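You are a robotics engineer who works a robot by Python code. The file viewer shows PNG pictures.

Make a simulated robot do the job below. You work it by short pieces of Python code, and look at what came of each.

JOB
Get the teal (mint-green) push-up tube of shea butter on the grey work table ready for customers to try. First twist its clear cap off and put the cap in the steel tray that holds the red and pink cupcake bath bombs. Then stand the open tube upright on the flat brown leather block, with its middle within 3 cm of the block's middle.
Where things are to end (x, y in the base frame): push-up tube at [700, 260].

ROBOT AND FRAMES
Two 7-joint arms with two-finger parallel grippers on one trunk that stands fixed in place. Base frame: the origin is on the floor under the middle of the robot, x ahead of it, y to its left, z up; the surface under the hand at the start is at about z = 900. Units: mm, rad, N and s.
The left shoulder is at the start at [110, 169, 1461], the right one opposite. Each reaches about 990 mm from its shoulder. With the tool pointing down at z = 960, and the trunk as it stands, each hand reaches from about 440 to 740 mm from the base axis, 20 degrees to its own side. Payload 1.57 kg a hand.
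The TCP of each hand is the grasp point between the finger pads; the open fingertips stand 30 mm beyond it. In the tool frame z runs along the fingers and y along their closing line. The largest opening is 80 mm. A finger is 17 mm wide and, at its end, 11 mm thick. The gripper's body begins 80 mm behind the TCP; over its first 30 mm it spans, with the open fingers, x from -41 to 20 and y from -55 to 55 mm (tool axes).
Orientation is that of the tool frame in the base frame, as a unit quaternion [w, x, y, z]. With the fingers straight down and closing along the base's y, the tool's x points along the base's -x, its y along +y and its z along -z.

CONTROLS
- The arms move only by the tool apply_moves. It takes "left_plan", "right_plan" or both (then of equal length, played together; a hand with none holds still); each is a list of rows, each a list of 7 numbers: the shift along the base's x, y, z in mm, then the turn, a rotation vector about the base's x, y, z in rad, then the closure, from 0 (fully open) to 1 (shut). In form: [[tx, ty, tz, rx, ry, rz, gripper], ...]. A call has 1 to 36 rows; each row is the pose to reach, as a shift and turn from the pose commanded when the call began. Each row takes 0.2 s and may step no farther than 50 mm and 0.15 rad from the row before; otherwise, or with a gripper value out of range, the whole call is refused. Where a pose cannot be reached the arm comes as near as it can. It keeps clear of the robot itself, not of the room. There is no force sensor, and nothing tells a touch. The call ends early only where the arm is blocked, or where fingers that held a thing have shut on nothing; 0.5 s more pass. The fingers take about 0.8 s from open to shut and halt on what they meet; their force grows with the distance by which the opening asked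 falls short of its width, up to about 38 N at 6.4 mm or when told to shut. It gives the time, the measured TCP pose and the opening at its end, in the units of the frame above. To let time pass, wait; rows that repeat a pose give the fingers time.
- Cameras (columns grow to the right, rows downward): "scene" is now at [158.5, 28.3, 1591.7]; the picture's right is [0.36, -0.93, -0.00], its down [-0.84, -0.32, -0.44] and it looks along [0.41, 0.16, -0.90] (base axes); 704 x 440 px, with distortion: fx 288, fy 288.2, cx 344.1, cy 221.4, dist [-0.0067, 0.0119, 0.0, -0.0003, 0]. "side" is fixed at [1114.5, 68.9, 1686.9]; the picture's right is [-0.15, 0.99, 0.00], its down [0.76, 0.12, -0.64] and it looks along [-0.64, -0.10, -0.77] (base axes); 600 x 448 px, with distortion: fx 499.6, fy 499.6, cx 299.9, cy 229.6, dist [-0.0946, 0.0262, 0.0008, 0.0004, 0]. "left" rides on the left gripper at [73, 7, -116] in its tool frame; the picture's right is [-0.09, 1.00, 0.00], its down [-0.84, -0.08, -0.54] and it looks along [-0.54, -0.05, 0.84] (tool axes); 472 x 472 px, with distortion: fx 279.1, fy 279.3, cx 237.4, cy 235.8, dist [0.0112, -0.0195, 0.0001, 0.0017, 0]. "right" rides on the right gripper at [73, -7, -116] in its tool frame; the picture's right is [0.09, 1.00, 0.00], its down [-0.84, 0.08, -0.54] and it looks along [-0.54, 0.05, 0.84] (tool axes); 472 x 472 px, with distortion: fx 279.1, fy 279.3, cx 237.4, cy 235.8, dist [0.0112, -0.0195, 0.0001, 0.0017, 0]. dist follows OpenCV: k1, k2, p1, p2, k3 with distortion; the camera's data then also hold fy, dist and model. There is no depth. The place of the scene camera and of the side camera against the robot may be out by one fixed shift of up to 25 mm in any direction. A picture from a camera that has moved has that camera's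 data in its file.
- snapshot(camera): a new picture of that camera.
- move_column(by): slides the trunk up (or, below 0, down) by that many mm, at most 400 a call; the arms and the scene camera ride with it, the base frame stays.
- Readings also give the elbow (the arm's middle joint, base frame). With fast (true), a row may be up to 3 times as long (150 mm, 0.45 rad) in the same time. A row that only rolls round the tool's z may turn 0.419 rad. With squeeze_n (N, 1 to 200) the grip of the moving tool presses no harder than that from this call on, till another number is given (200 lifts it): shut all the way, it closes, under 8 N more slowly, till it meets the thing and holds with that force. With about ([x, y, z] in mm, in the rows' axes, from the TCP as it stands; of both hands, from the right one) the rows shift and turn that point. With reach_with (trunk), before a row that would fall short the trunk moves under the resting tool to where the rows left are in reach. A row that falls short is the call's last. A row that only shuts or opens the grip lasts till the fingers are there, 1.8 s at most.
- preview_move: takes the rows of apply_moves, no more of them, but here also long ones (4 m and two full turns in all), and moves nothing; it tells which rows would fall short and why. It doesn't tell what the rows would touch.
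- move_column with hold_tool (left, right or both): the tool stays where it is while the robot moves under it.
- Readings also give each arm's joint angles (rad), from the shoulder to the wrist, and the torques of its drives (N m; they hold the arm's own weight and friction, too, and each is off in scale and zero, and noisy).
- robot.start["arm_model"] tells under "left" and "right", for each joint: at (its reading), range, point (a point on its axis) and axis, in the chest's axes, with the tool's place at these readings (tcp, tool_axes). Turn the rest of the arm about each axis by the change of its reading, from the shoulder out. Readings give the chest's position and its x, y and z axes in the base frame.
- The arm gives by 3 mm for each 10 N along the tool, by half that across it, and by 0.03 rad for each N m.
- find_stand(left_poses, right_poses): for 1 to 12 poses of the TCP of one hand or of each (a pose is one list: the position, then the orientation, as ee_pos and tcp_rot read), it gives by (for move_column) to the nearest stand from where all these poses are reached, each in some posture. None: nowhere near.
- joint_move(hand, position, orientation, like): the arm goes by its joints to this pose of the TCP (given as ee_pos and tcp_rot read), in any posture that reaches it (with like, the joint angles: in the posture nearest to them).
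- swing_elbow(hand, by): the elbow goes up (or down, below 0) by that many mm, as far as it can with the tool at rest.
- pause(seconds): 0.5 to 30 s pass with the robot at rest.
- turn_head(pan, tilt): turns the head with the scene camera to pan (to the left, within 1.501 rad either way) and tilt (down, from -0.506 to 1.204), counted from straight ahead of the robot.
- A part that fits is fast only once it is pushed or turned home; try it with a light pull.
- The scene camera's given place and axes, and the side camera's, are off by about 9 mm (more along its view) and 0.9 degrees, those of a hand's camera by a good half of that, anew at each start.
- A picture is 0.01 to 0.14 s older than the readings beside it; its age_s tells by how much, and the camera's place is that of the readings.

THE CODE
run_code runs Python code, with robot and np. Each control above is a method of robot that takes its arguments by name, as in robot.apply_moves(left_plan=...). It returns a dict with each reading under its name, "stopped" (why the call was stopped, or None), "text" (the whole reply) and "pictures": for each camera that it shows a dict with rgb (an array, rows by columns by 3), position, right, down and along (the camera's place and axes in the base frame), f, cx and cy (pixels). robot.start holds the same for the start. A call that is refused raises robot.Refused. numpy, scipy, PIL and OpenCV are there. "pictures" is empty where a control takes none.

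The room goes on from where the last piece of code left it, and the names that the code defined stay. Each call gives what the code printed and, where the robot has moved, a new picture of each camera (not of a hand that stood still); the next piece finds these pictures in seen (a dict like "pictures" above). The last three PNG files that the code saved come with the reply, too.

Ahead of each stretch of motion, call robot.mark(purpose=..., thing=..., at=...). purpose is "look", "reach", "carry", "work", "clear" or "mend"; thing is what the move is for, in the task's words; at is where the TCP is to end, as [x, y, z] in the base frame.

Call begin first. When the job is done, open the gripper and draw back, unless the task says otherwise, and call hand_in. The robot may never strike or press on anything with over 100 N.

Request:
begin()

```text
The code runs in /workdir/runs/start0.
t: 0.0
left_ee_pos: [639.9, 314.6, 1158.9]
left_tcp_rot: [-0.001, 0.0, 1.0, 0.0]
left_opening: 80.4
left_joint angles: [1.103, 0.581, -0.539, 0.106, 0.175, -0.691, 0.052]
left_joint torques: [-0.21, 11.19, 3.08, 5.89, 0.01, -0.02, 0.03]
left_elbow: [444.1, 322.8, 1379.5]
right_ee_pos: [624.1, -345.0, 1201.4]
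right_tcp_rot: [0.001, 0.001, 1.0, 0.0]
right_opening: 79.9
right_joint angles: [1.178, 0.644, -0.524, 0.087, 0.358, -0.691, 0.019]
right_joint torques: [0.11, 8.13, 5.29, 3.41, 0.02, -0.07, -0.07]
right_elbow: [426.2, -347.4, 1420.0]
trunk travel left (down, up): [-775.0, 115.0]
chest position: [2.9, 0.2, 1375.5]
chest axes: [[1.0, 0.0, -0.0031], [0.0, 1.0, 0.0001], [0.0031, -0.0001, 1.0]]
head pan, tilt: [0.368, 1.114]
at 0 s; pictures: scene, right, left, side
```

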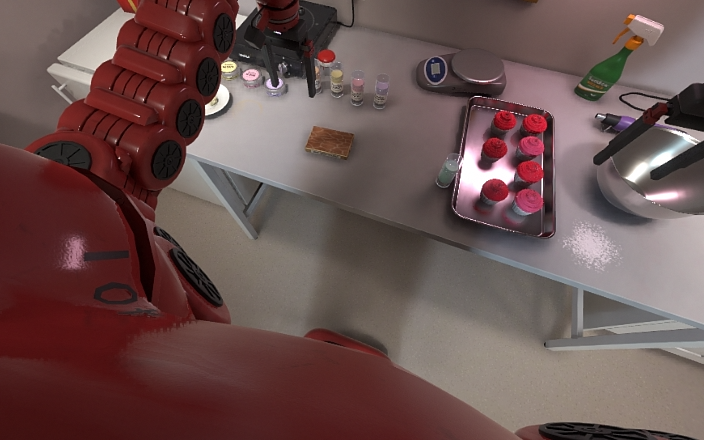

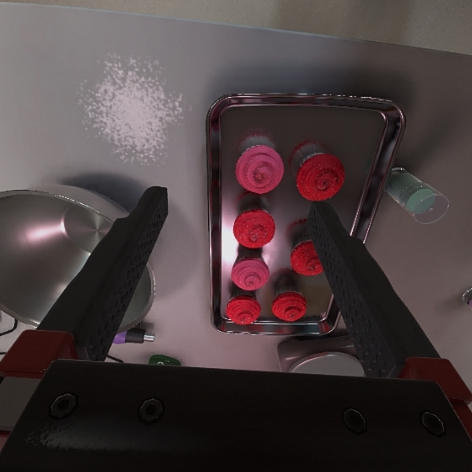

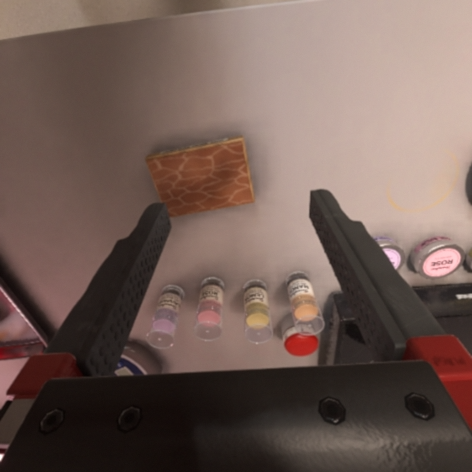

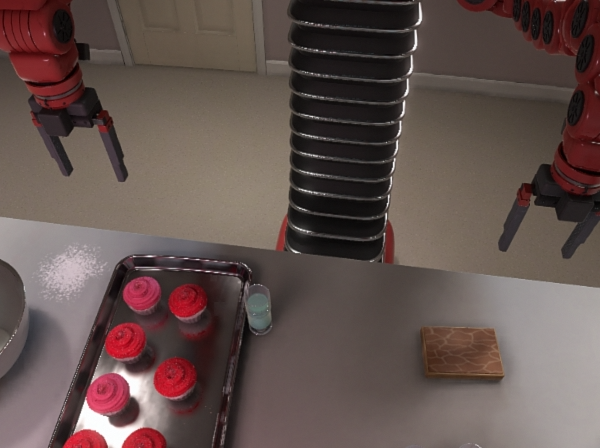

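```python
from PIL import Image
import cv2
S=robot.start
print(S.keys())
P=S['pictures']
for k,v in P.items():
    print(k,{a:b for a,b in v.items() if a!='rgb'})
print(S['arm_model'])
def crop(p,box,s,name):
    im=Image.fromarray(p['rgb'].astype(np.uint8)).crop(box)
    im=im.resize((im.width*s,im.height*s),Image.BICUBIC); im.save(name)
crop(P['scene'],(410,130,490,210),10,'a.png')
crop(P['side'],(220,270,300,350),10,'b.png')
crop(P['right'],(372,150,472,250),8,'c.png')
```

```text
dict_keys(['stopped', 'text', 't', 'left_ee_pos', 'left_tcp_rot', 'left_opening', 'left_joint angles', 'left_joint torques', 'left_elbow', 'right_ee_pos', 'right_tcp_rot', 'right_opening', 'right_joint angles', 'right_joint torques', 'right_elbow', 'trunk travel left (down, up)', 'chest position', 'chest axes', 'head pan, tilt', 'pictures', 'arm_model'])
scene {'position': array([ 158.5,   28.3, 1591.7]), 'right': array([ 0.3606, -0.9327, -0.0012]), 'down': array([-0.8383, -0.3236, -0.4387]), 'along': array([ 0.4088,  0.1592, -0.8986]), 'f': 288.0, 'cx': 344.1, 'cy': 221.4, 'fy': 288.2, 'dist': array([-0.0067,  0.0119,  0.    , -0.0003,  0.    ]), 'model': 'radial', 'age_s': 0.036}
right {'position': array([ 551.8, -350.5, 1316.5]), 'right': array([-0.0923,  0.9957,  0.0016]), 'down': array([0.8366, 0.0766, 0.5424]), 'along': array([ 0.54  ,  0.0513, -0.8402]), 'f': 279.1, 'cx': 237.4, 'cy': 235.8, 'fy': 279.3, 'dist': array([ 0.0112, -0.0195,  0.0001,  0.0017,  0.    ]), 'model': 'radial', 'age_s': 0.025}
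left {'position': array([ 566.8,  321.8, 1276. ]), 'right': array([0.0916, 0.9958, 0.0013]), 'down': array([ 0.8372, -0.0777,  0.5413]), 'along': array([ 0.5391, -0.0485, -0.8408]), 'f': 279.1, 'cx': 237.4, 'cy': 235.8, 'fy': 279.3, 'dist': array([ 0.0112, -0.0195,  0.0001,  0.0017,  0.    ]), 'model': 'radial', 'age_s': 0.043}
side {'position': array([1114.5,   68.9, 1686.9]), 'right': array([-0.1526,  0.9883,  0.    ]), 'down': array([ 0.7571,  0.1169, -0.6428]), 'along': array([-0.6352, -0.0981, -0.7661]), 'f': 499.6, 'cx': 299.9, 'cy': 229.6, 'fy': 499.6, 'dist': array([-0.0946,  0.0262,  0.0008,  0.0004,  0.    ]), 'model': 'radial', 'age_s': 0.018}
{'left': {'at': [1.10305, 0.58119, -0.53843, 0.10664, 0.17383, -0.69045, 0.05219], 'range': [[-2.46091, 2.46091], [-0.41888, 0.64577], [-0.62832, 0.62832], [-0.29671, 0.64577], [-2.86234, 2.86234], [-0.68068, 0.68068], [-3.00197, 3.00197]], 'point': [[105.4, 169.5, 85.9], [144.0, 244.8, -70.0], [217.9, 325.6, -51.4], [439.8, 324.5, 3.6], [490.1, 321.9, 31.5], [631.2, 314.6, 3.1], [631.5, 314.5, -56.9]], 'axis': [[-0.0031, 0.0001, 1.0], [2.6777, -1.3528, 0.0084], [-0.1611, -0.3065, 1.9698], [0.1299, -3.9519, -0.6044], [-0.8737, 0.0454, -0.4844], [-0.156, -2.9959, 0.0007], [-0.005, 0.0005, 1.0]], 'slides': [False, False, False, False, False, False, False], 'tcp': [632.2, 314.5, -211.9], 'tool_axes': [[-1.0, -0.0002, -0.005], [-0.0002, 1.0, -0.0005], [0.005, -0.0005, -1.0]]}, 'right': {'at': [1.17897, 0.6435, -0.5236, 0.08657, 0.35727, -0.69098, 0.01902], 'range': [[-2.46091, 2.46091], [-0.41888, 0.64577], [-0.62832, 0.62832], [-0.29671, 0.64577], [-2.86234, 2.86234], [-0.68068, 0.68068], [-3.00197, 3.00197]], 'point': [[105.4, -169.3, 85.9], [140.2, -252.3, -61.2], [205.1, -334.2, -23.1], [423.5, -347.7, 45.4], [473.8, -346.9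, 73.4], [615.0, -344.4, 45.2], [615.3, -344.3, -14.7]], 'axis': [[0.0031, -0.0001, -1.0], [-2.7726, -1.1457, -0.0085], [0.2748, -0.651, -1.871], [-0.6146, -3.7601, 1.2181], [0.8738, 0.0147, 0.4861], [0.0522, -2.9995, -0.0033], [0.0057, 0.0012, -1.0]], 'slides': [False, False, False, False, False, False, False], 'tcp': [616.2, -344.1, -169.7], 'tool_axes': [[-1.0, 0.0017, -0.0057], [0.0017, 1.0, 0.0012], [0.0057, 0.0012, -1.0]]}}
at 0 s; pictures: a.png, b.png, c.png
```

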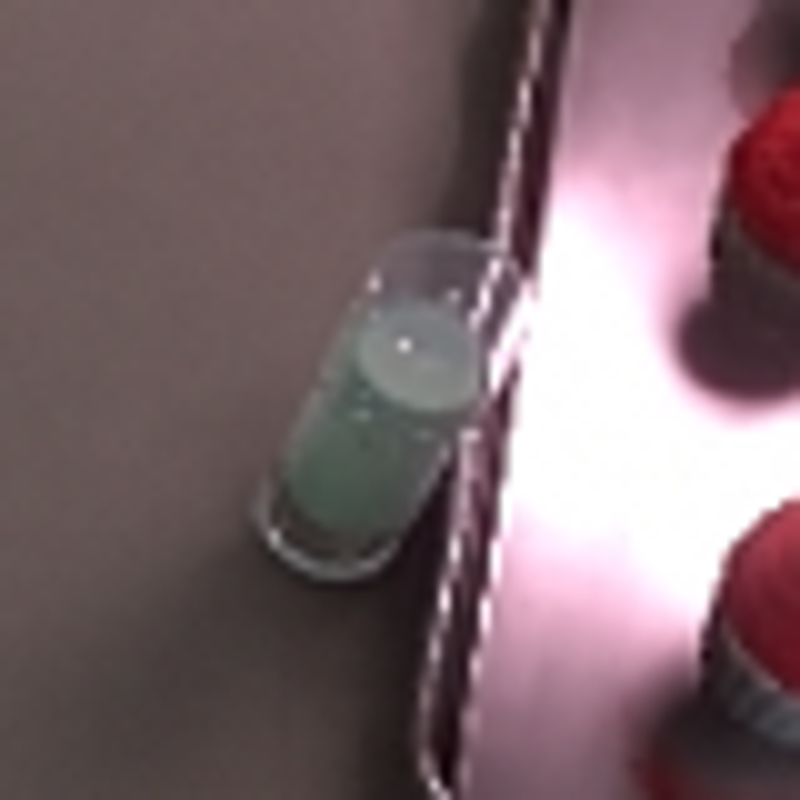

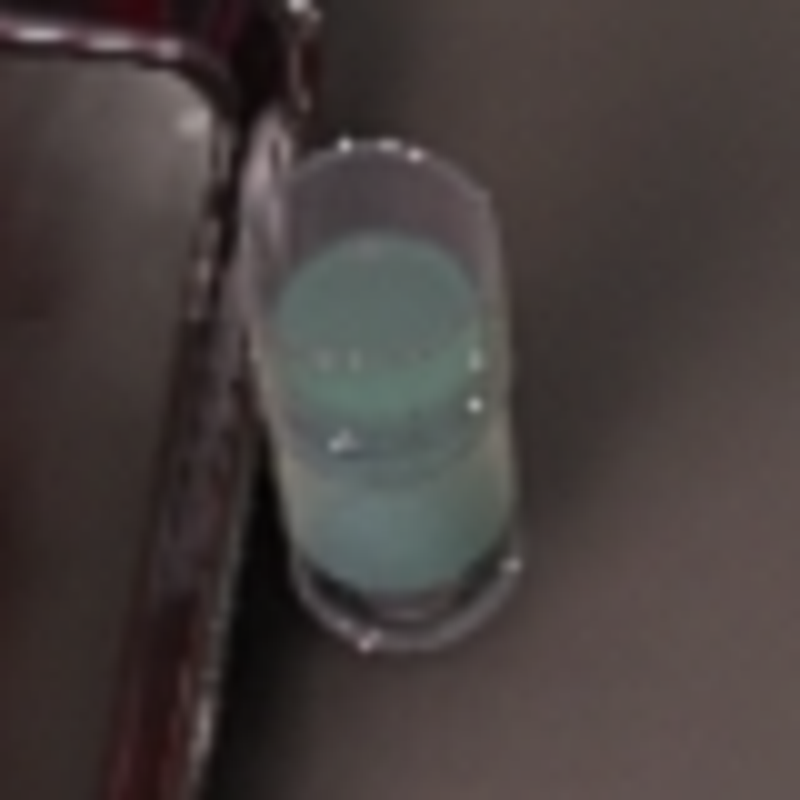

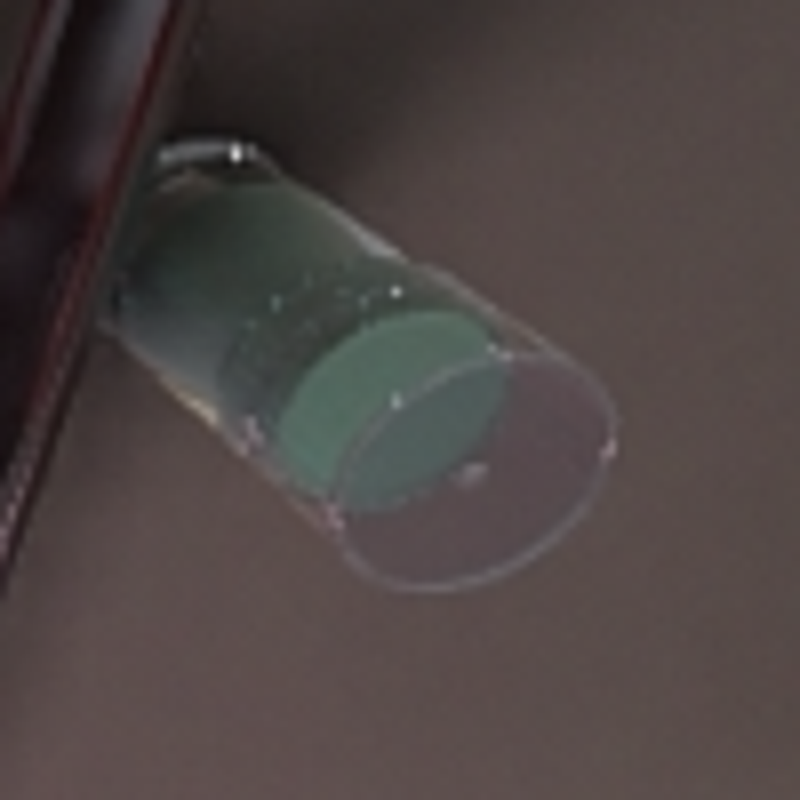

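```python
def K(p): return np.array([[p['f'],0,p['cx']],[0,p['fy'],p['cy']],[0,0,1]])
def Rm(p): return np.array([p['right'],p['down'],p['along']])
def ray(p,uv):
    n=cv2.undistortPoints(np.array([[uv]],float),K(p),np.array(p['dist'],float))[0,0]
    d=Rm(p).T@np.array([n[0],n[1],1]); return np.array(p['position'],float),d/np.linalg.norm(d)
def onz(p,uv,z):
    o,d=ray(p,uv); return o+d*(z-o[2])/d[2]
def proj(p,X):
    X=np.atleast_2d(np.array(X,float)); c=(X-p['position'])@Rm(p).T
    return cv2.projectPoints(c,np.zeros(3),np.zeros(3),K(p),np.array(p['dist'],float))[0][:,0]
def tri(obs):
    A=np.zeros((3,3));b=np.zeros(3)
    rs=[ray(p,uv) for p,uv in obs]
    for o,d in rs:
        M=np.eye(3)-np.outer(d,d);A+=M;b+=M@o
    X=np.linalg.solve(A,b)
    return X,[round(float(np.linalg.norm(np.cross(X-o,d))),1) for o,d in rs]
np.set_printoptions(precision=3,suppress=True)
# butter top
print('butter',tri([(P['scene'],(410+41.8-.5,130+35.6-.5)),(P['side'],(220+37.6-.5,270+31.8-.5)),(P['right'],(372+392/8-.5,150+411/8-.5))]))
print('captop',tri([(P['scene'],(410+45-.5,130+29.2-.5)),(P['side'],(220+37.1-.5,270+25.2-.5)),(P['right'],(372+475/8-.5,150+472/8-.5))]))
print('base',tri([(P['scene'],(410+33-.5,130+52-.5)),(P['side'],(220+40.8-.5,270+55-.5))]))
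crop(P['scene'],(295,115,365,170),12,'a.png')
crop(P['side'],(410,310,520,395),8,'b.png')
crop(P['left'],(135,120,275,230),6,'c.png')
```

```text
butter (array([694.369, -72.646, 969.487]), [6.8, 8.2, 10.9])
captop (array([695.569, -71.788, 992.907]), [7.1, 7.8, 10.7])
base (array([691.825, -66.869, 902.247]), [0.6, 0.6])
at 0 s; pictures: a.png, b.png, c.png
```

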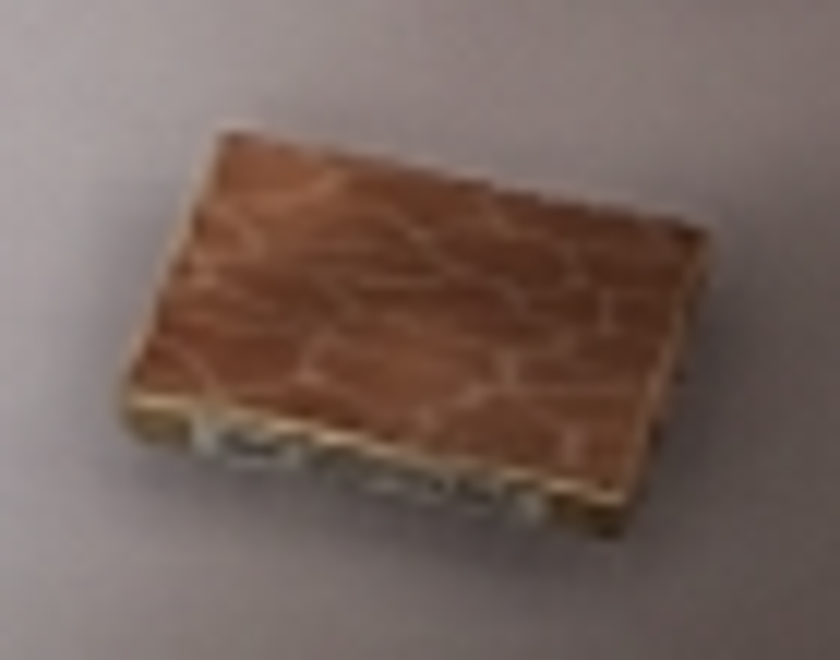

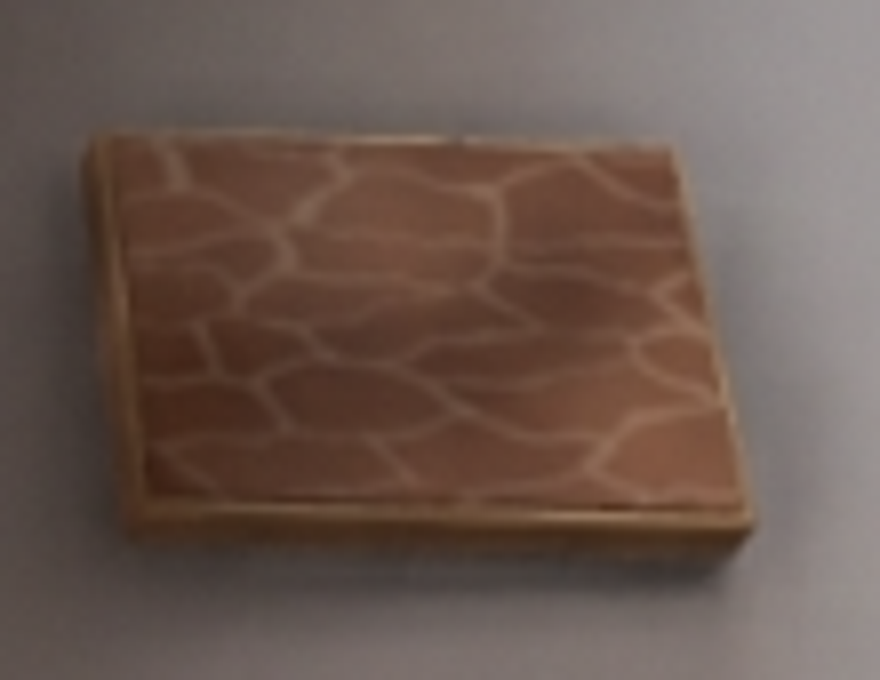

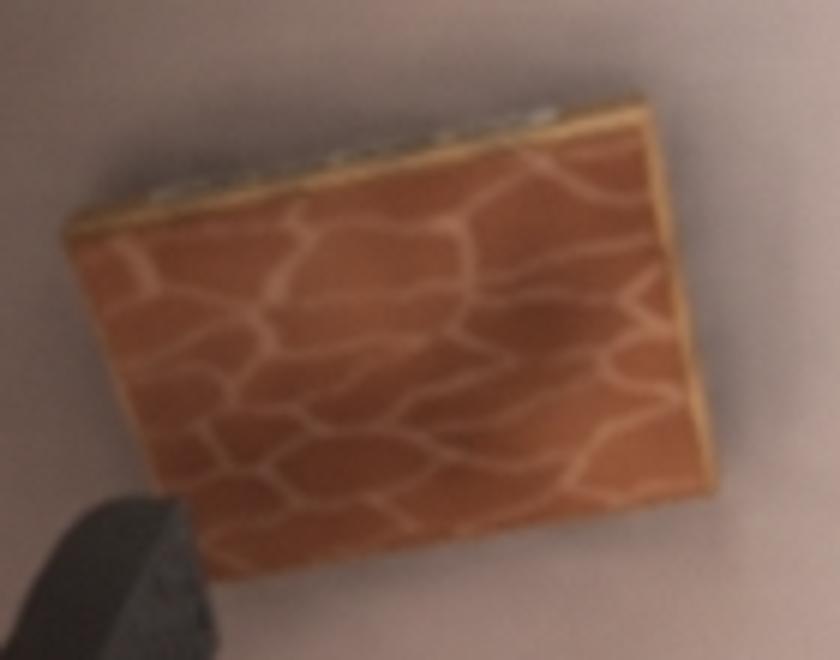

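```python
crop(P['scene'],(440,85,580,250),6,'a.png')
crop(P['side'],(40,240,290,448),4,'b.png')
crop(P['right'],(195,80,420,345),4,'c.png')
```

```text
at 0 s; pictures: a.png, b.png, c.png
```

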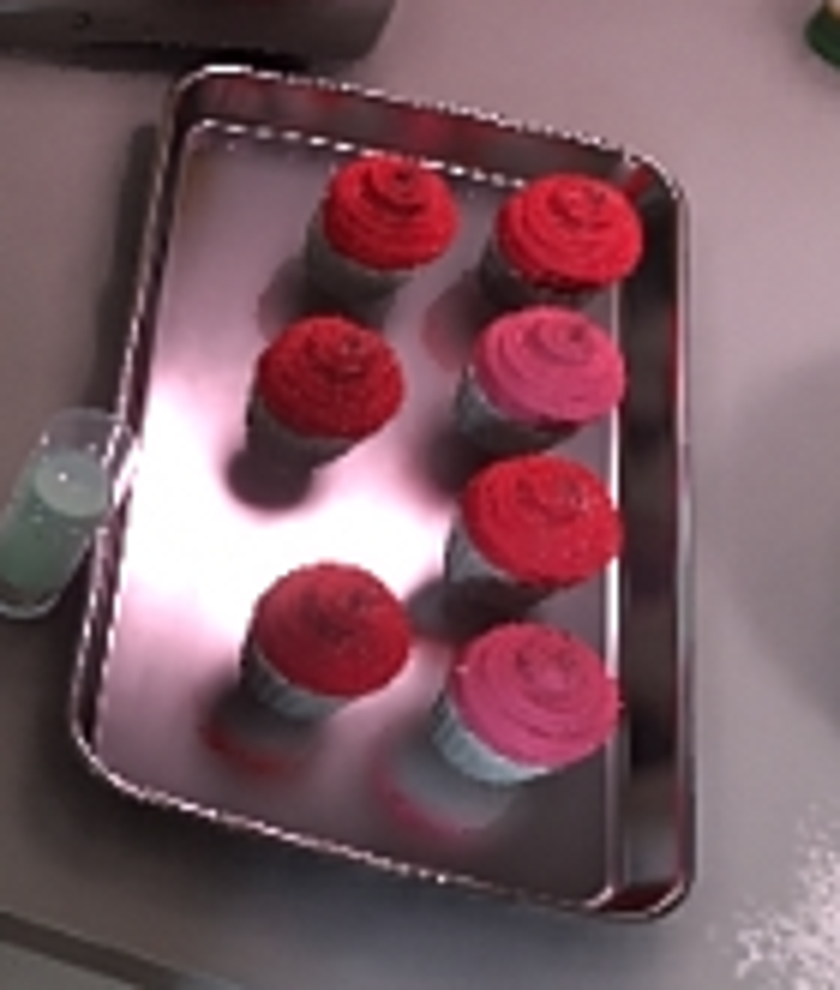

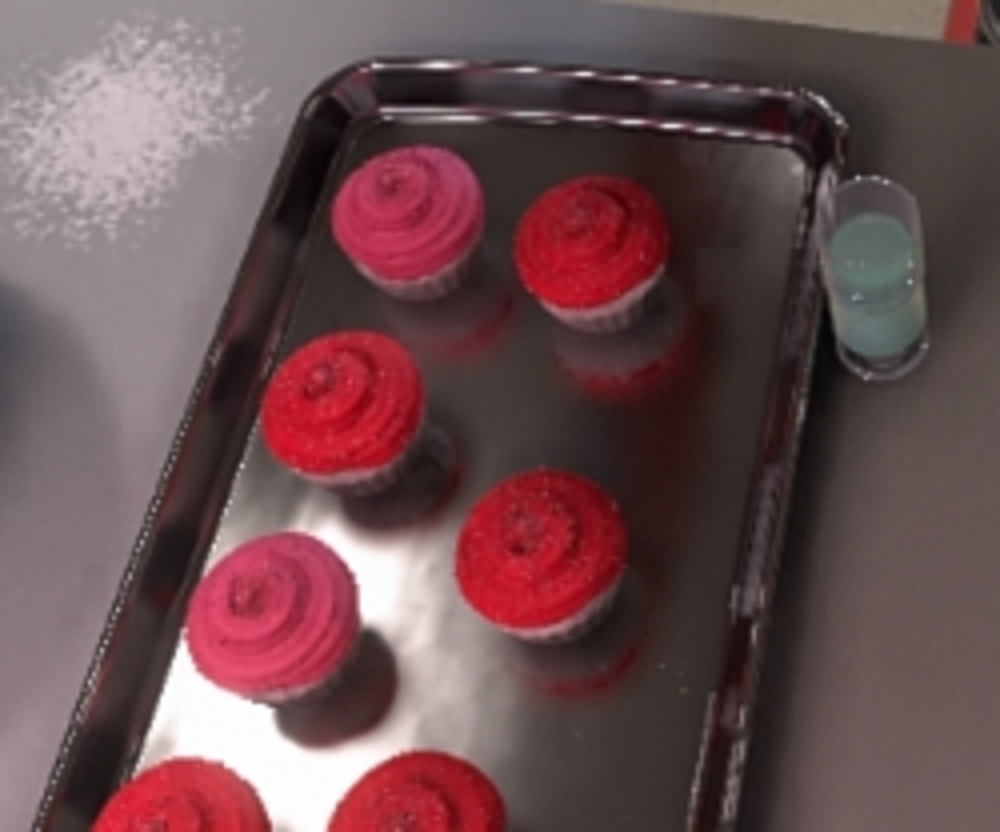

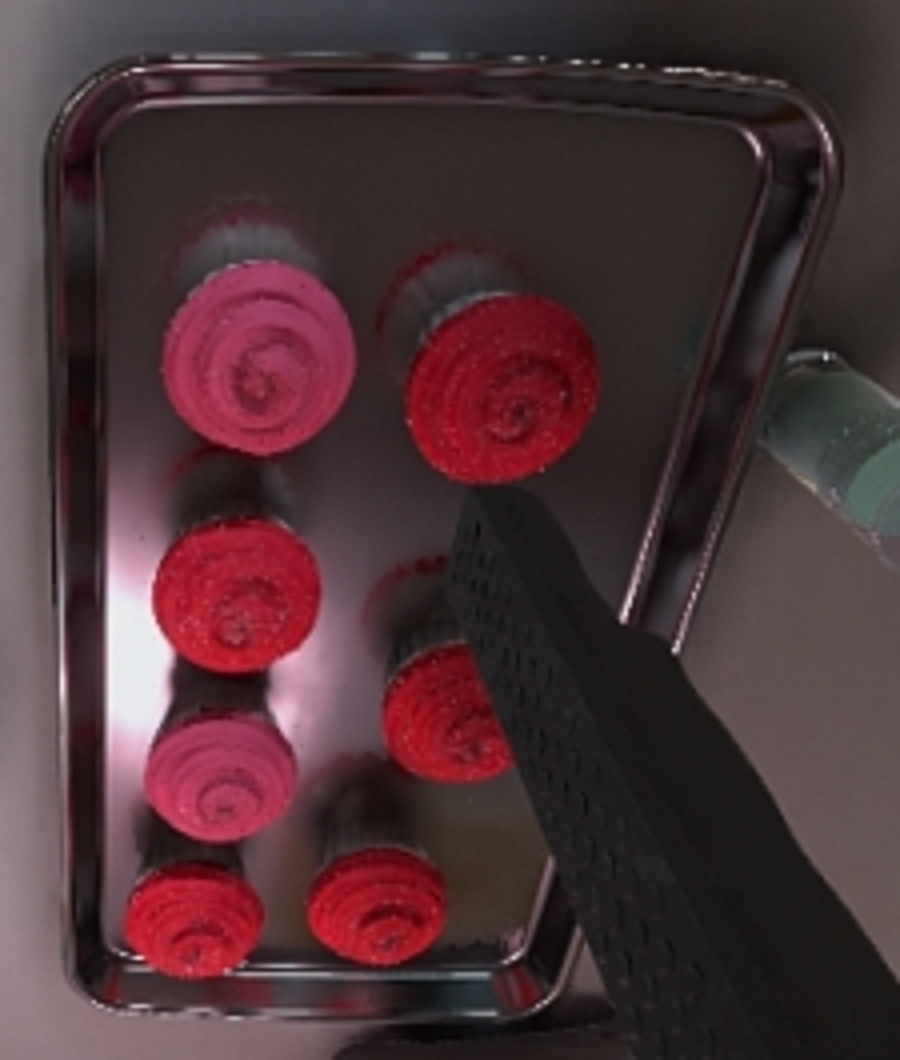

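```python
crop(P['side'],(20,80,150,200),7,'a.png')
crop(P['side'],(480,160,600,280),7,'b.png')
im=Image.new('RGB',(1500,800))
im.paste(Image.fromarray(P['scene']['rgb']).crop((250,20,340,120)).resize((720,800),Image.BICUBIC),(0,0))
im.paste(Image.fromarray(P['scene']['rgb']).crop((585,100,680,200)).resize((760,800),Image.BICUBIC),(730,0))
im.save('c.png')
for h in ['left','right']:
    t=np.array(S[h+'_ee_pos'])
    for s in (-1,1):
        X=t+[0,s*45,-30]
        print(h,s,proj(P['side'],X),proj(P['scene'],X),proj(P[h],X))
```

```text
left -1 [[488.19  245.528]] [[321.581  98.171]] [[160.817 211.573]]
left 1 [[550.678 252.948]] [[285.758  88.223]] [[313.986 198.736]]
right -1 [[ 54.268 169.006]] [[667.943 180.445]] [[156.259 198.475]]
right 1 [[107.997 174.657]] [[609.795 165.537]] [[311.584 211.259]]
at 0 s; pictures: a.png, b.png, c.png
```

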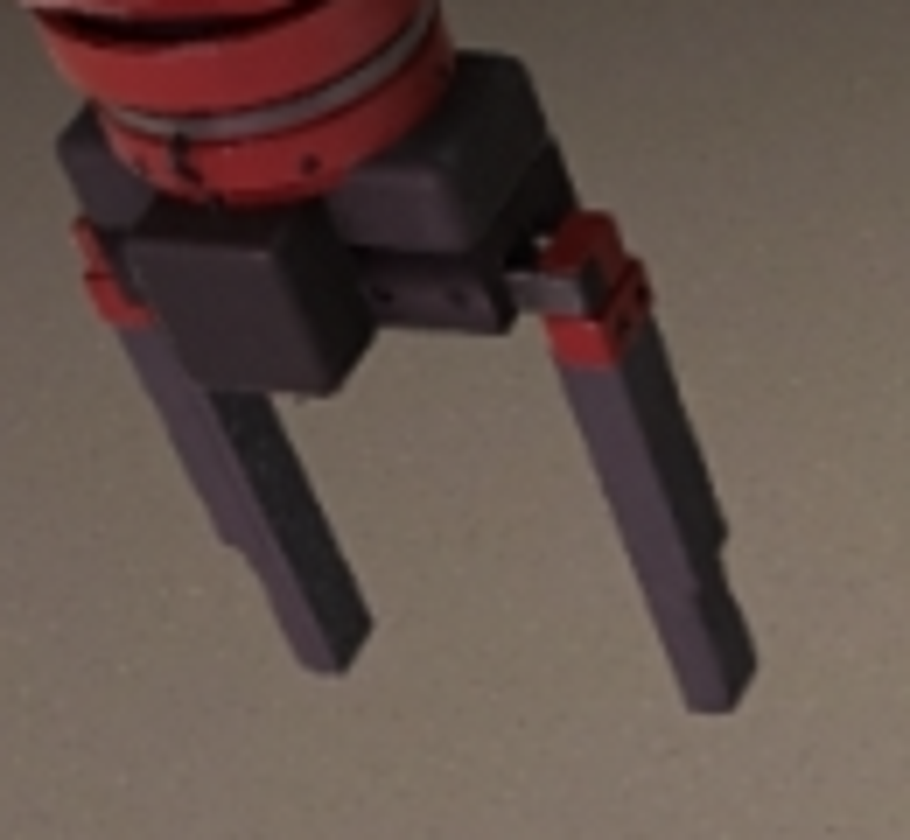

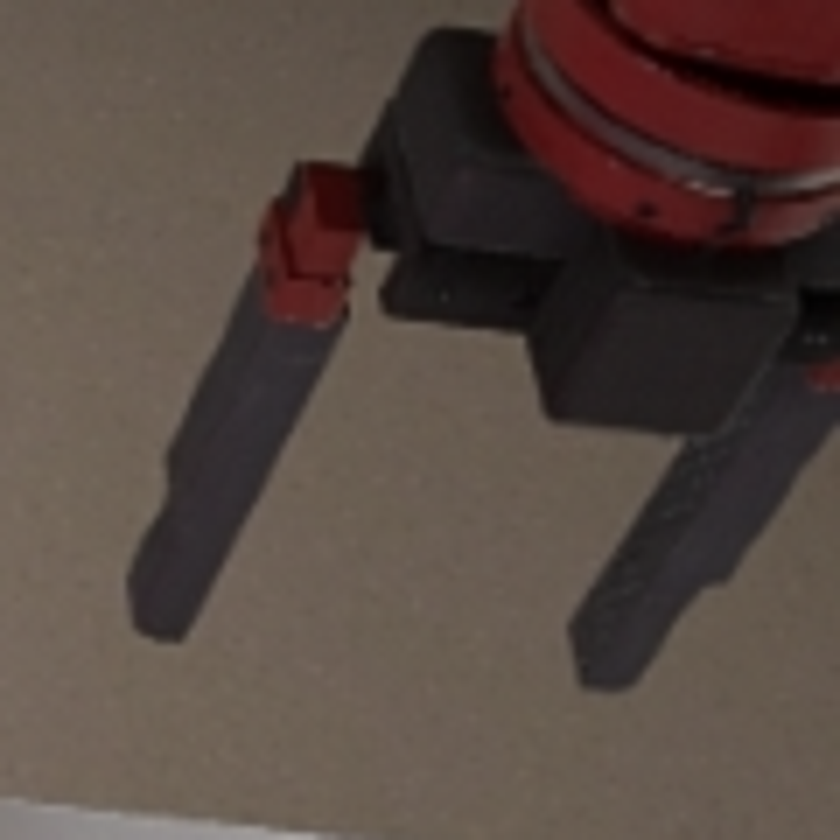

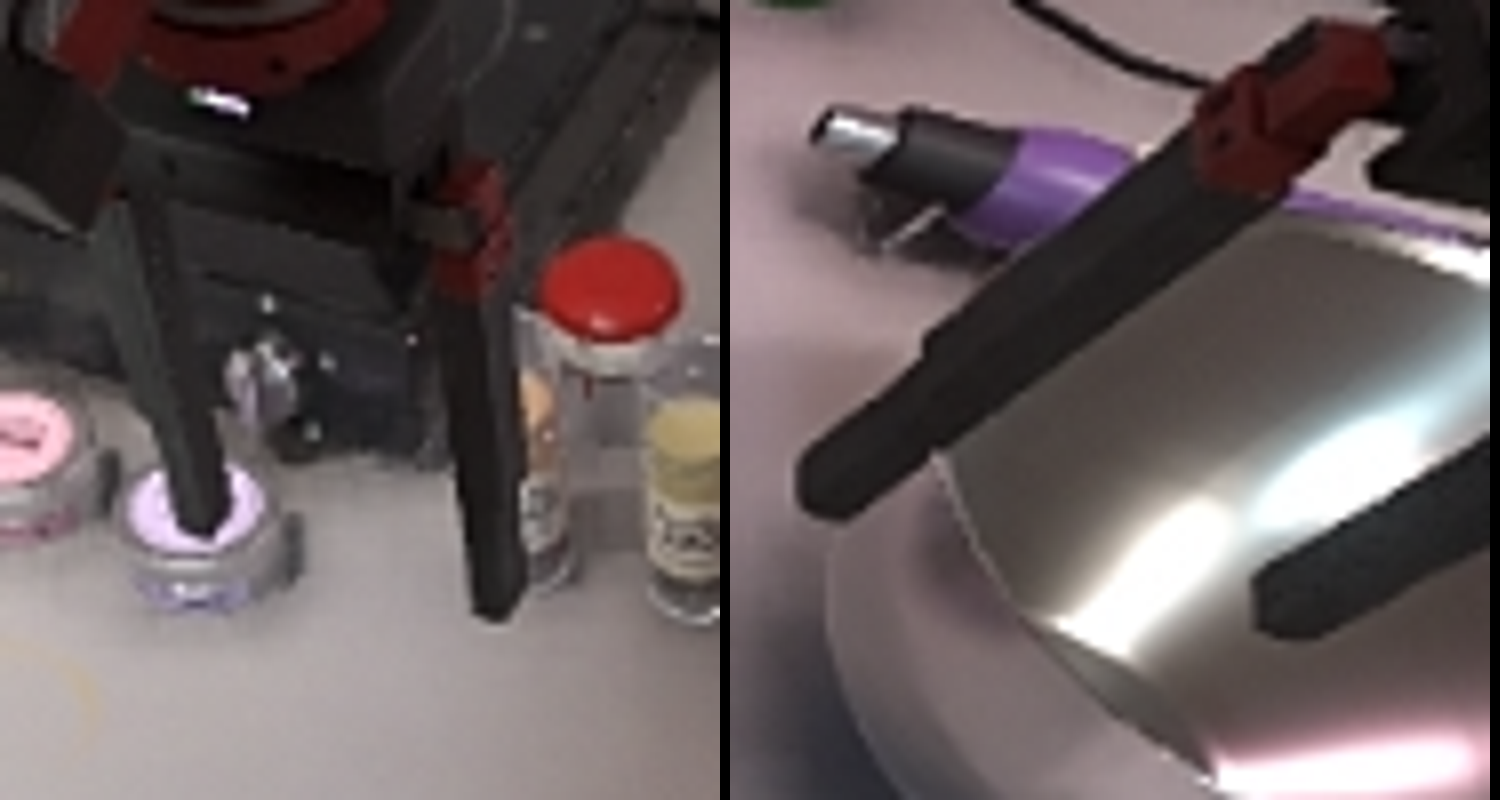

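```python
def cropm(p,box,s,name,pts=None,col=(0,255,0)):
    im=Image.fromarray(p['rgb'].astype(np.uint8)).crop(box)
    im=np.array(im.resize((im.width*s,im.height*s),Image.BICUBIC))
    if pts is not None:
        for u,v in pts:
            cv2.circle(im,(int(round((u+.5-box[0])*s)),int(round((v+.5-box[1])*s))),2,col,-1)
    Image.fromarray(im).save(name)
for h,n in (('left','a.png'),('right','b.png')):
    t=np.array(S[h+'_ee_pos'])
    pts=[t+[a,s*b,z] for a in(-8.5,8.5) for s in(-1,1) for b in (40,51) for z in (-30,0)]
    cropm(P[h],(110,170,370,270),5,n,proj(P[h],pts))
im=Image.new('RGB',(1000,1200))
im.paste(Image.fromarray(P['scene']['rgb']).crop((210,40,410,120)).resize((1000,400),Image.BICUBIC),(0,0))
im.paste(Image.fromarray(P['left']['rgb']).crop((139,220,472,380)).resize((999,480),Image.BICUBIC),(0,400))
im.save('c.png')
```

```text
at 0 s; pictures: a.png, b.png, c.png
```

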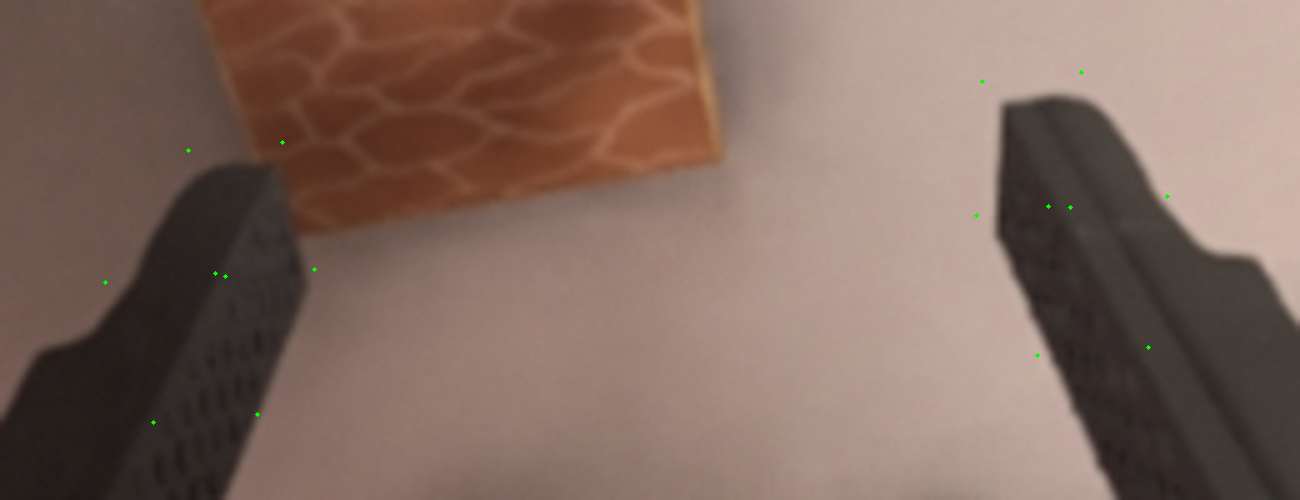

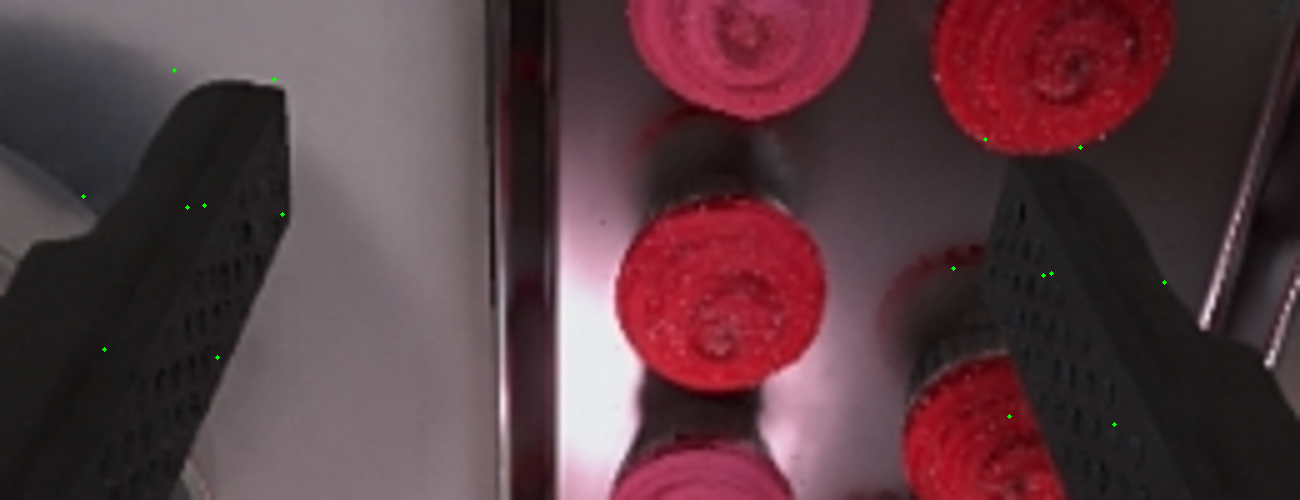

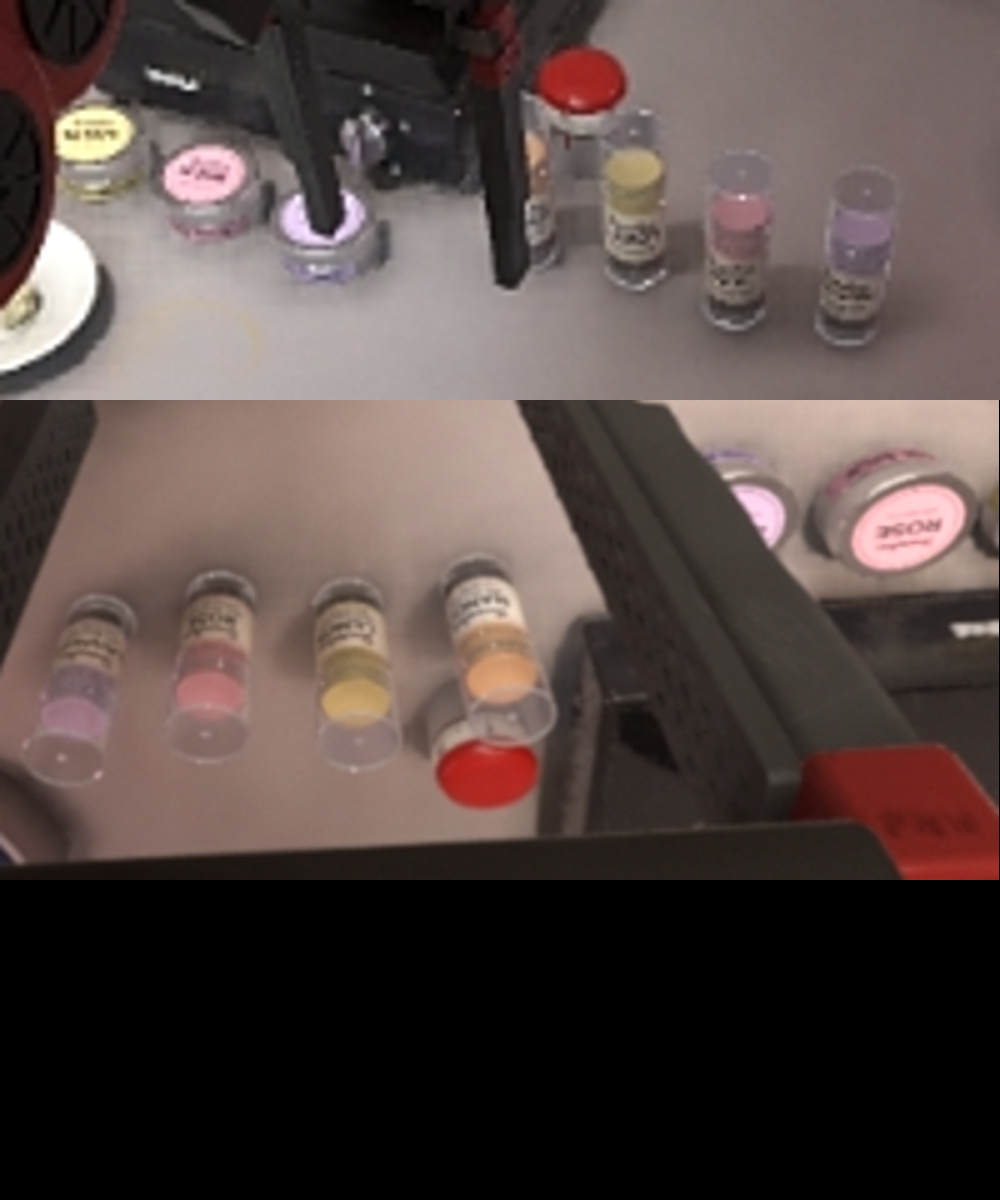

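```python
from scipy.spatial.transform import Rotation as Rot
from scipy.optimize import least_squares
def Q(q): return Rot.from_quat([q[1],q[2],q[3],q[0]])
def toq(R): 
    q=R.as_quat(); return [q[3],q[0],q[1],q[2]]
def c_(x0,y0,s): return lambda u,v:(x0+u/s-.5,y0+v/s-.5)
def tool(St,h,v): return np.array(St[h+'_ee_pos'])+Q(St[h+'_tcp_rot']).apply(v)
known=[];free={}
f=c_(110,170,5)
for h,l in (('left',[(8.5,-40,274,165),(-8.5,-40,307,288),(8.5,40,1003,103),(-8.5,40,997,236)]),('right',[(8.5,-40,285,89),(-8.5,-40,290,222),(8.5,40,1013,158),(-8.5,40,980,280)])):
    for a,b,u,v in l: known.append((h,P[h],tool(S,h,[a,b,30]),f(u,v),0.7))
f=c_(20,80,7)
for a,b,u,v in [(-8.5,-40,343,673),(8.5,-40,373,626),(-8.5,40,690,712)]: known.append(('side',P['side'],tool(S,'right',[a,b,30]),f(u,v),1))
f=c_(480,160,7)
for a,b,u,v in [(-8.5,-40,181,642),(-8.5,40,583,686),(8.5,40,569,627)]: known.append(('side',P['side'],tool(S,'left',[a,b,30]),f(u,v),1))
f=c_(250,20,8)
for a,b,u,v in [(8.5,40,210,537),(8.5,-40,474,614)]: known.append(('scene',P['scene'],tool(S,'left',[a,b,30]),f(u,v),1))
f=c_(585,100,8)
for a,b,u,v in [(8.5,40,840,521),(8.5,-40,1258,627),(-8.5,-40,1252,575)]: known.append(('scene',P['scene'],tool(S,'right',[a,b,30]),f(u-730,v),1))
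def add(n,cam,uv,p=None,s=0.6): free.setdefault(n,[]).append((cam,p or P[cam],uv,s))
sc=c_(410,130,10);sd=c_(220,270,10);r=c_(372,150,8)
add('butter','scene',sc(418,356));add('butter','side',sd(376,312));add('butter','right',r(392,411))
add('captop','scene',sc(450,292));add('captop','side',sd(371,252));add('captop','right',r(472,472))
sc=c_(295,115,12);sd=c_(410,310,8);l=c_(135,120,6)
add('b1','scene',sc(125,398));add('b1','side',sd(678,143));add('b1','left',l(650,108))
add('b2','scene',sc(630,500));add('b2','side',sd(95,132));add('b2','left',l(66,230))
add('b3','scene',sc(218,128));add('b3','side',sd(755,522));add('b3','left',l(717,492))
add('b4','scene',sc(714,228));add('b4','side',sd(135,508))
add('b5','side',sd(492,192));add('b5','left',l(456,224));add('b5','scene',sc(305,378),s=1)
add('b6','side',sd(592,470));add('b6','left',l(568,485))
add('b7','side',sd(262,381));add('b7','left',l(260,468))
sc=c_(440,85,6);sd=c_(40,240,4);r=c_(195,80,4)
for n,a,b,c in [('c1',(552,670),(392,181),(254,385)),('c2',(343,607),(580,212),(517,411)),('c3',(566,497),(320,378),(232,630)),('c4',(567,335),(246,597),(224,807)),('c5',(347,348),(522,532),(468,745)),('c6',(402,182),(405,822),(390,942))]:
    add(n,'scene',sc(*a),s=1);add(n,'side',sd(*b),s=1);add(n,'right',r(*c),s=1)
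sc=c_(210,40,5);l=lambda u,v:c_(139,220,3)(u,v-400)
for n,a,b in [('rose',(205,173),(908,523)),('red',(582,76),(488,774)),('y',(636,167),(356,703)),('p',(740,212),(211,694)),('v',(862,227),(74,719))]:
    add(n,'scene',sc(*a));add(n,'left',l(*b))
cams=['scene','side','left','right']
def corr(cam,p,x):
    i=cams.index(cam);d=x[6*i:6*i+6];R=Rm(p)
    q=dict(p);q['position']=np.array(p['position'])+R.T@d[:3]+(x[24:27] if i<2 else 0)
    R2=Rot.from_rotvec(d[3:]).as_matrix()@R
    q['right'],q['down'],q['along']=R2
    return q
def BA():
    names=list(free)
    x0=np.concatenate([np.zeros(27)]+[tri([(p,uv) for c,p,uv,s in free[n]])[0] for n in names])
    def res(x):
        r=[]
        for i in range(4):
            r+=list(x[6*i:6*i+3]/(np.array([5,5,8]) if i<2 else np.array([3,3,4.5])))+list(x[6*i+3:6*i+6]/(0.01 if i<2 else 0.006))
        r+=list(x[24:27]/14)
        for c,p,X,uv,s in known: r+=list((proj(corr(c,p,x),X)[0]-uv)/s)
        for j,n in enumerate(names):
            for c,p,uv,s in free[n]: r+=list((proj(corr(c,p,x),x[27+3*j:30+3*j])[0]-uv)/s)
        return np.array(r)
    o=least_squares(res,x0,x_scale='jac',loss='soft_l1')
    sd=np.sqrt(np.diag(np.linalg.inv(o.jac.T@o.jac)))
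    print('rms',np.sqrt(np.mean(o.fun**2)),'max',abs(o.fun).max());print(o.x[:24].reshape(4,6),o.x[24:27])
    pts={n:o.x[27+3*j:30+3*j] for j,n in enumerate(names)}
    for j,n in enumerate(names): print(n,pts[n].round(1),sd[27+3*j:30+3*j].round(1))
    return o.x[:27],pts
CX,pts=BA()
C={c:corr(c,P[c],CX) for c in cams}
```

```text
rms 0.6484336489245197 max 2.14895309558554
[[-0.749 -1.416  6.402  0.01  -0.013 -0.007]
 [-2.704 -3.385  0.275  0.01   0.006 -0.004]
 [-0.312 -2.641  5.631 -0.003  0.003  0.003]
 [-3.566 -1.711  3.553  0.    -0.009  0.   ]] [ -1.214 -13.633   4.654]
butter [691.3 -91.5 974.8] [1.3 1.2 1.9]
captop [692.2 -90.6 996.5] [1.2 1.2 1.8]
b1 [650.4 319.3 916.8] [1.3 1.1 2.7]
b2 [664.8 192.4 914.7] [1.4 1.2 2.5]
b3 [737.5 328.3 917.4] [1.4 1.2 2.2]
b4 [751.4 200.3 916.7] [1.6 1.3 2.6]
b5 [669.6 277.  919.9] [1.3 1.  2.4]
b6 [731.6 294.2 919.9] [1.4 1.1 2.2]
b7 [720.9 225.3 920.7] [1.4 1.2 2.3]
c1 [ 682.7 -310.3  958.7] [1.7 1.5 3. ]
c2 [ 684.  -221.5  958.1] [1.6 1.5 2.7]
c3 [ 779.4 -306.   958.5] [1.8 1.6 2.6]
c4 [ 872.6 -298.7  956.6] [2.  2.3 3. ]
c5 [ 829.  -202.5  956.3] [1.8 1.6 2.5]
c6 [ 944.1 -211.2  958.6] [1.8 1.7 2.7]
rose [842.7 592.7 945.5] [17.  16.2 18.8]
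red [1011.3  395.1  951. ] [11.2  3.4  8.5]
y [919.1 319.9 970.1] [6.4 1.7 5.5]
p [905.3 244.9 970.1] [4.8 1.5 4.4]
v [917.  169.5 971.5] [4.3 1.7 3.8]
at 0 s; pictures: none, as the robot has not moved
```

```python
def circ(c,r,z,n=36): 
    a=np.linspace(0,2*np.pi,n,endpoint=False); return [[c[0]+r*np.cos(t),c[1]+r*np.sin(t),z] for t in a]
T=[691.5,-91]
m=circ(T,20,900)+circ(T,21,996)+circ(T,21,956)
cropm(C['scene'],(410,130,490,210),10,'a.png',proj(C['scene'],m))
cropm(C['side'],(220,270,300,350),10,'b.png',proj(C['side'],m))
cropm(C['right'],(372,150,472,250),8,'c.png',proj(C['right'],m))
sc=c_(440,85,6);sd=c_(40,240,4);r=c_(195,80,4)
for z in (915,925,935):
    print(z)
    print(' scene',[onz(C['scene'],sc(*a),z)[:2].round() for a in [(72,715),(120,430),(165,110),(130,795),(630,920)]])
    print(' side',[onz(C['side'],sd(*a),z)[:2].round() for a in [(849,135),(812,400),(780,570),(735,830),(790,86),(380,58)]])
    print(' right',[onz(C['right'],r(*a),z)[:2].round() for a in [(843,180),(780,365),(682,650),(760,72),(150,52)]])
for u in [(200,160),(450,240),(700,328)]: print('edge',onz(C['scene'],u,900))
for u in [(5,217),(270,249),(595,287)]: print('edge',onz(C['side'],u,900))
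for u in [(60,7),(465,54)]: print('edge',onz(C['right'],u,900))
for u in [(2,41),(300,1)]: print('edge',onz(C['left'],u,900))
```

```text
915
 scene [array([ 616., -127.]), array([ 782., -118.]), array([1006., -100.]), array([ 585., -159.]), array([ 601., -370.])]
 side [array([ 598., -125.]), array([ 735., -112.]), array([ 812., -108.]), array([ 916., -101.]), array([ 574., -160.]), array([ 588., -364.])]
 right [array([ 609., -117.]), array([ 674., -113.]), array([ 800., -106.]), array([ 580., -158.]), array([ 593., -354.])]
925
 scene [array([ 609., -125.]), array([ 773., -116.]), array([993., -99.]), array([ 579., -157.]), array([ 595., -364.])]
 side [array([ 605., -123.]), array([ 740., -110.]), array([ 816., -106.]), array([918., -99.]), array([ 581., -157.]), array([ 595., -359.])]
 right [array([ 607., -123.]), array([ 671., -119.]), array([ 794., -112.]), array([ 579., -163.]), array([ 592., -354.])]
935
 scene [array([ 603., -123.]), array([ 764., -114.]), array([981., -97.]), array([ 573., -154.]), array([ 588., -358.])]
 side [array([ 611., -121.]), array([ 745., -108.]), array([ 820., -104.]), array([921., -97.]), array([ 588., -154.]), array([ 602., -353.])]
 right [array([ 606., -129.]), array([ 667., -125.]), array([ 788., -118.]), array([ 578., -168.]), array([ 591., -354.])]
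edge [508.959 594.422 900.   ]
edge [ 518.093 -148.179  900.   ]
edge [ 505.216 -712.955  900.   ]
edge [ 526.33  -697.176  900.   ]
edge [ 525.489 -105.296  900.   ]
edge [524.721 529.651 900.   ]
edge [ 523.09  -559.977  900.   ]
edge [521.465 -67.31  900.   ]
edge [525.532  62.495 900.   ]
edge [524.636 388.343 900.   ]
at 0 s; pictures: a.png, b.png, c.png
```

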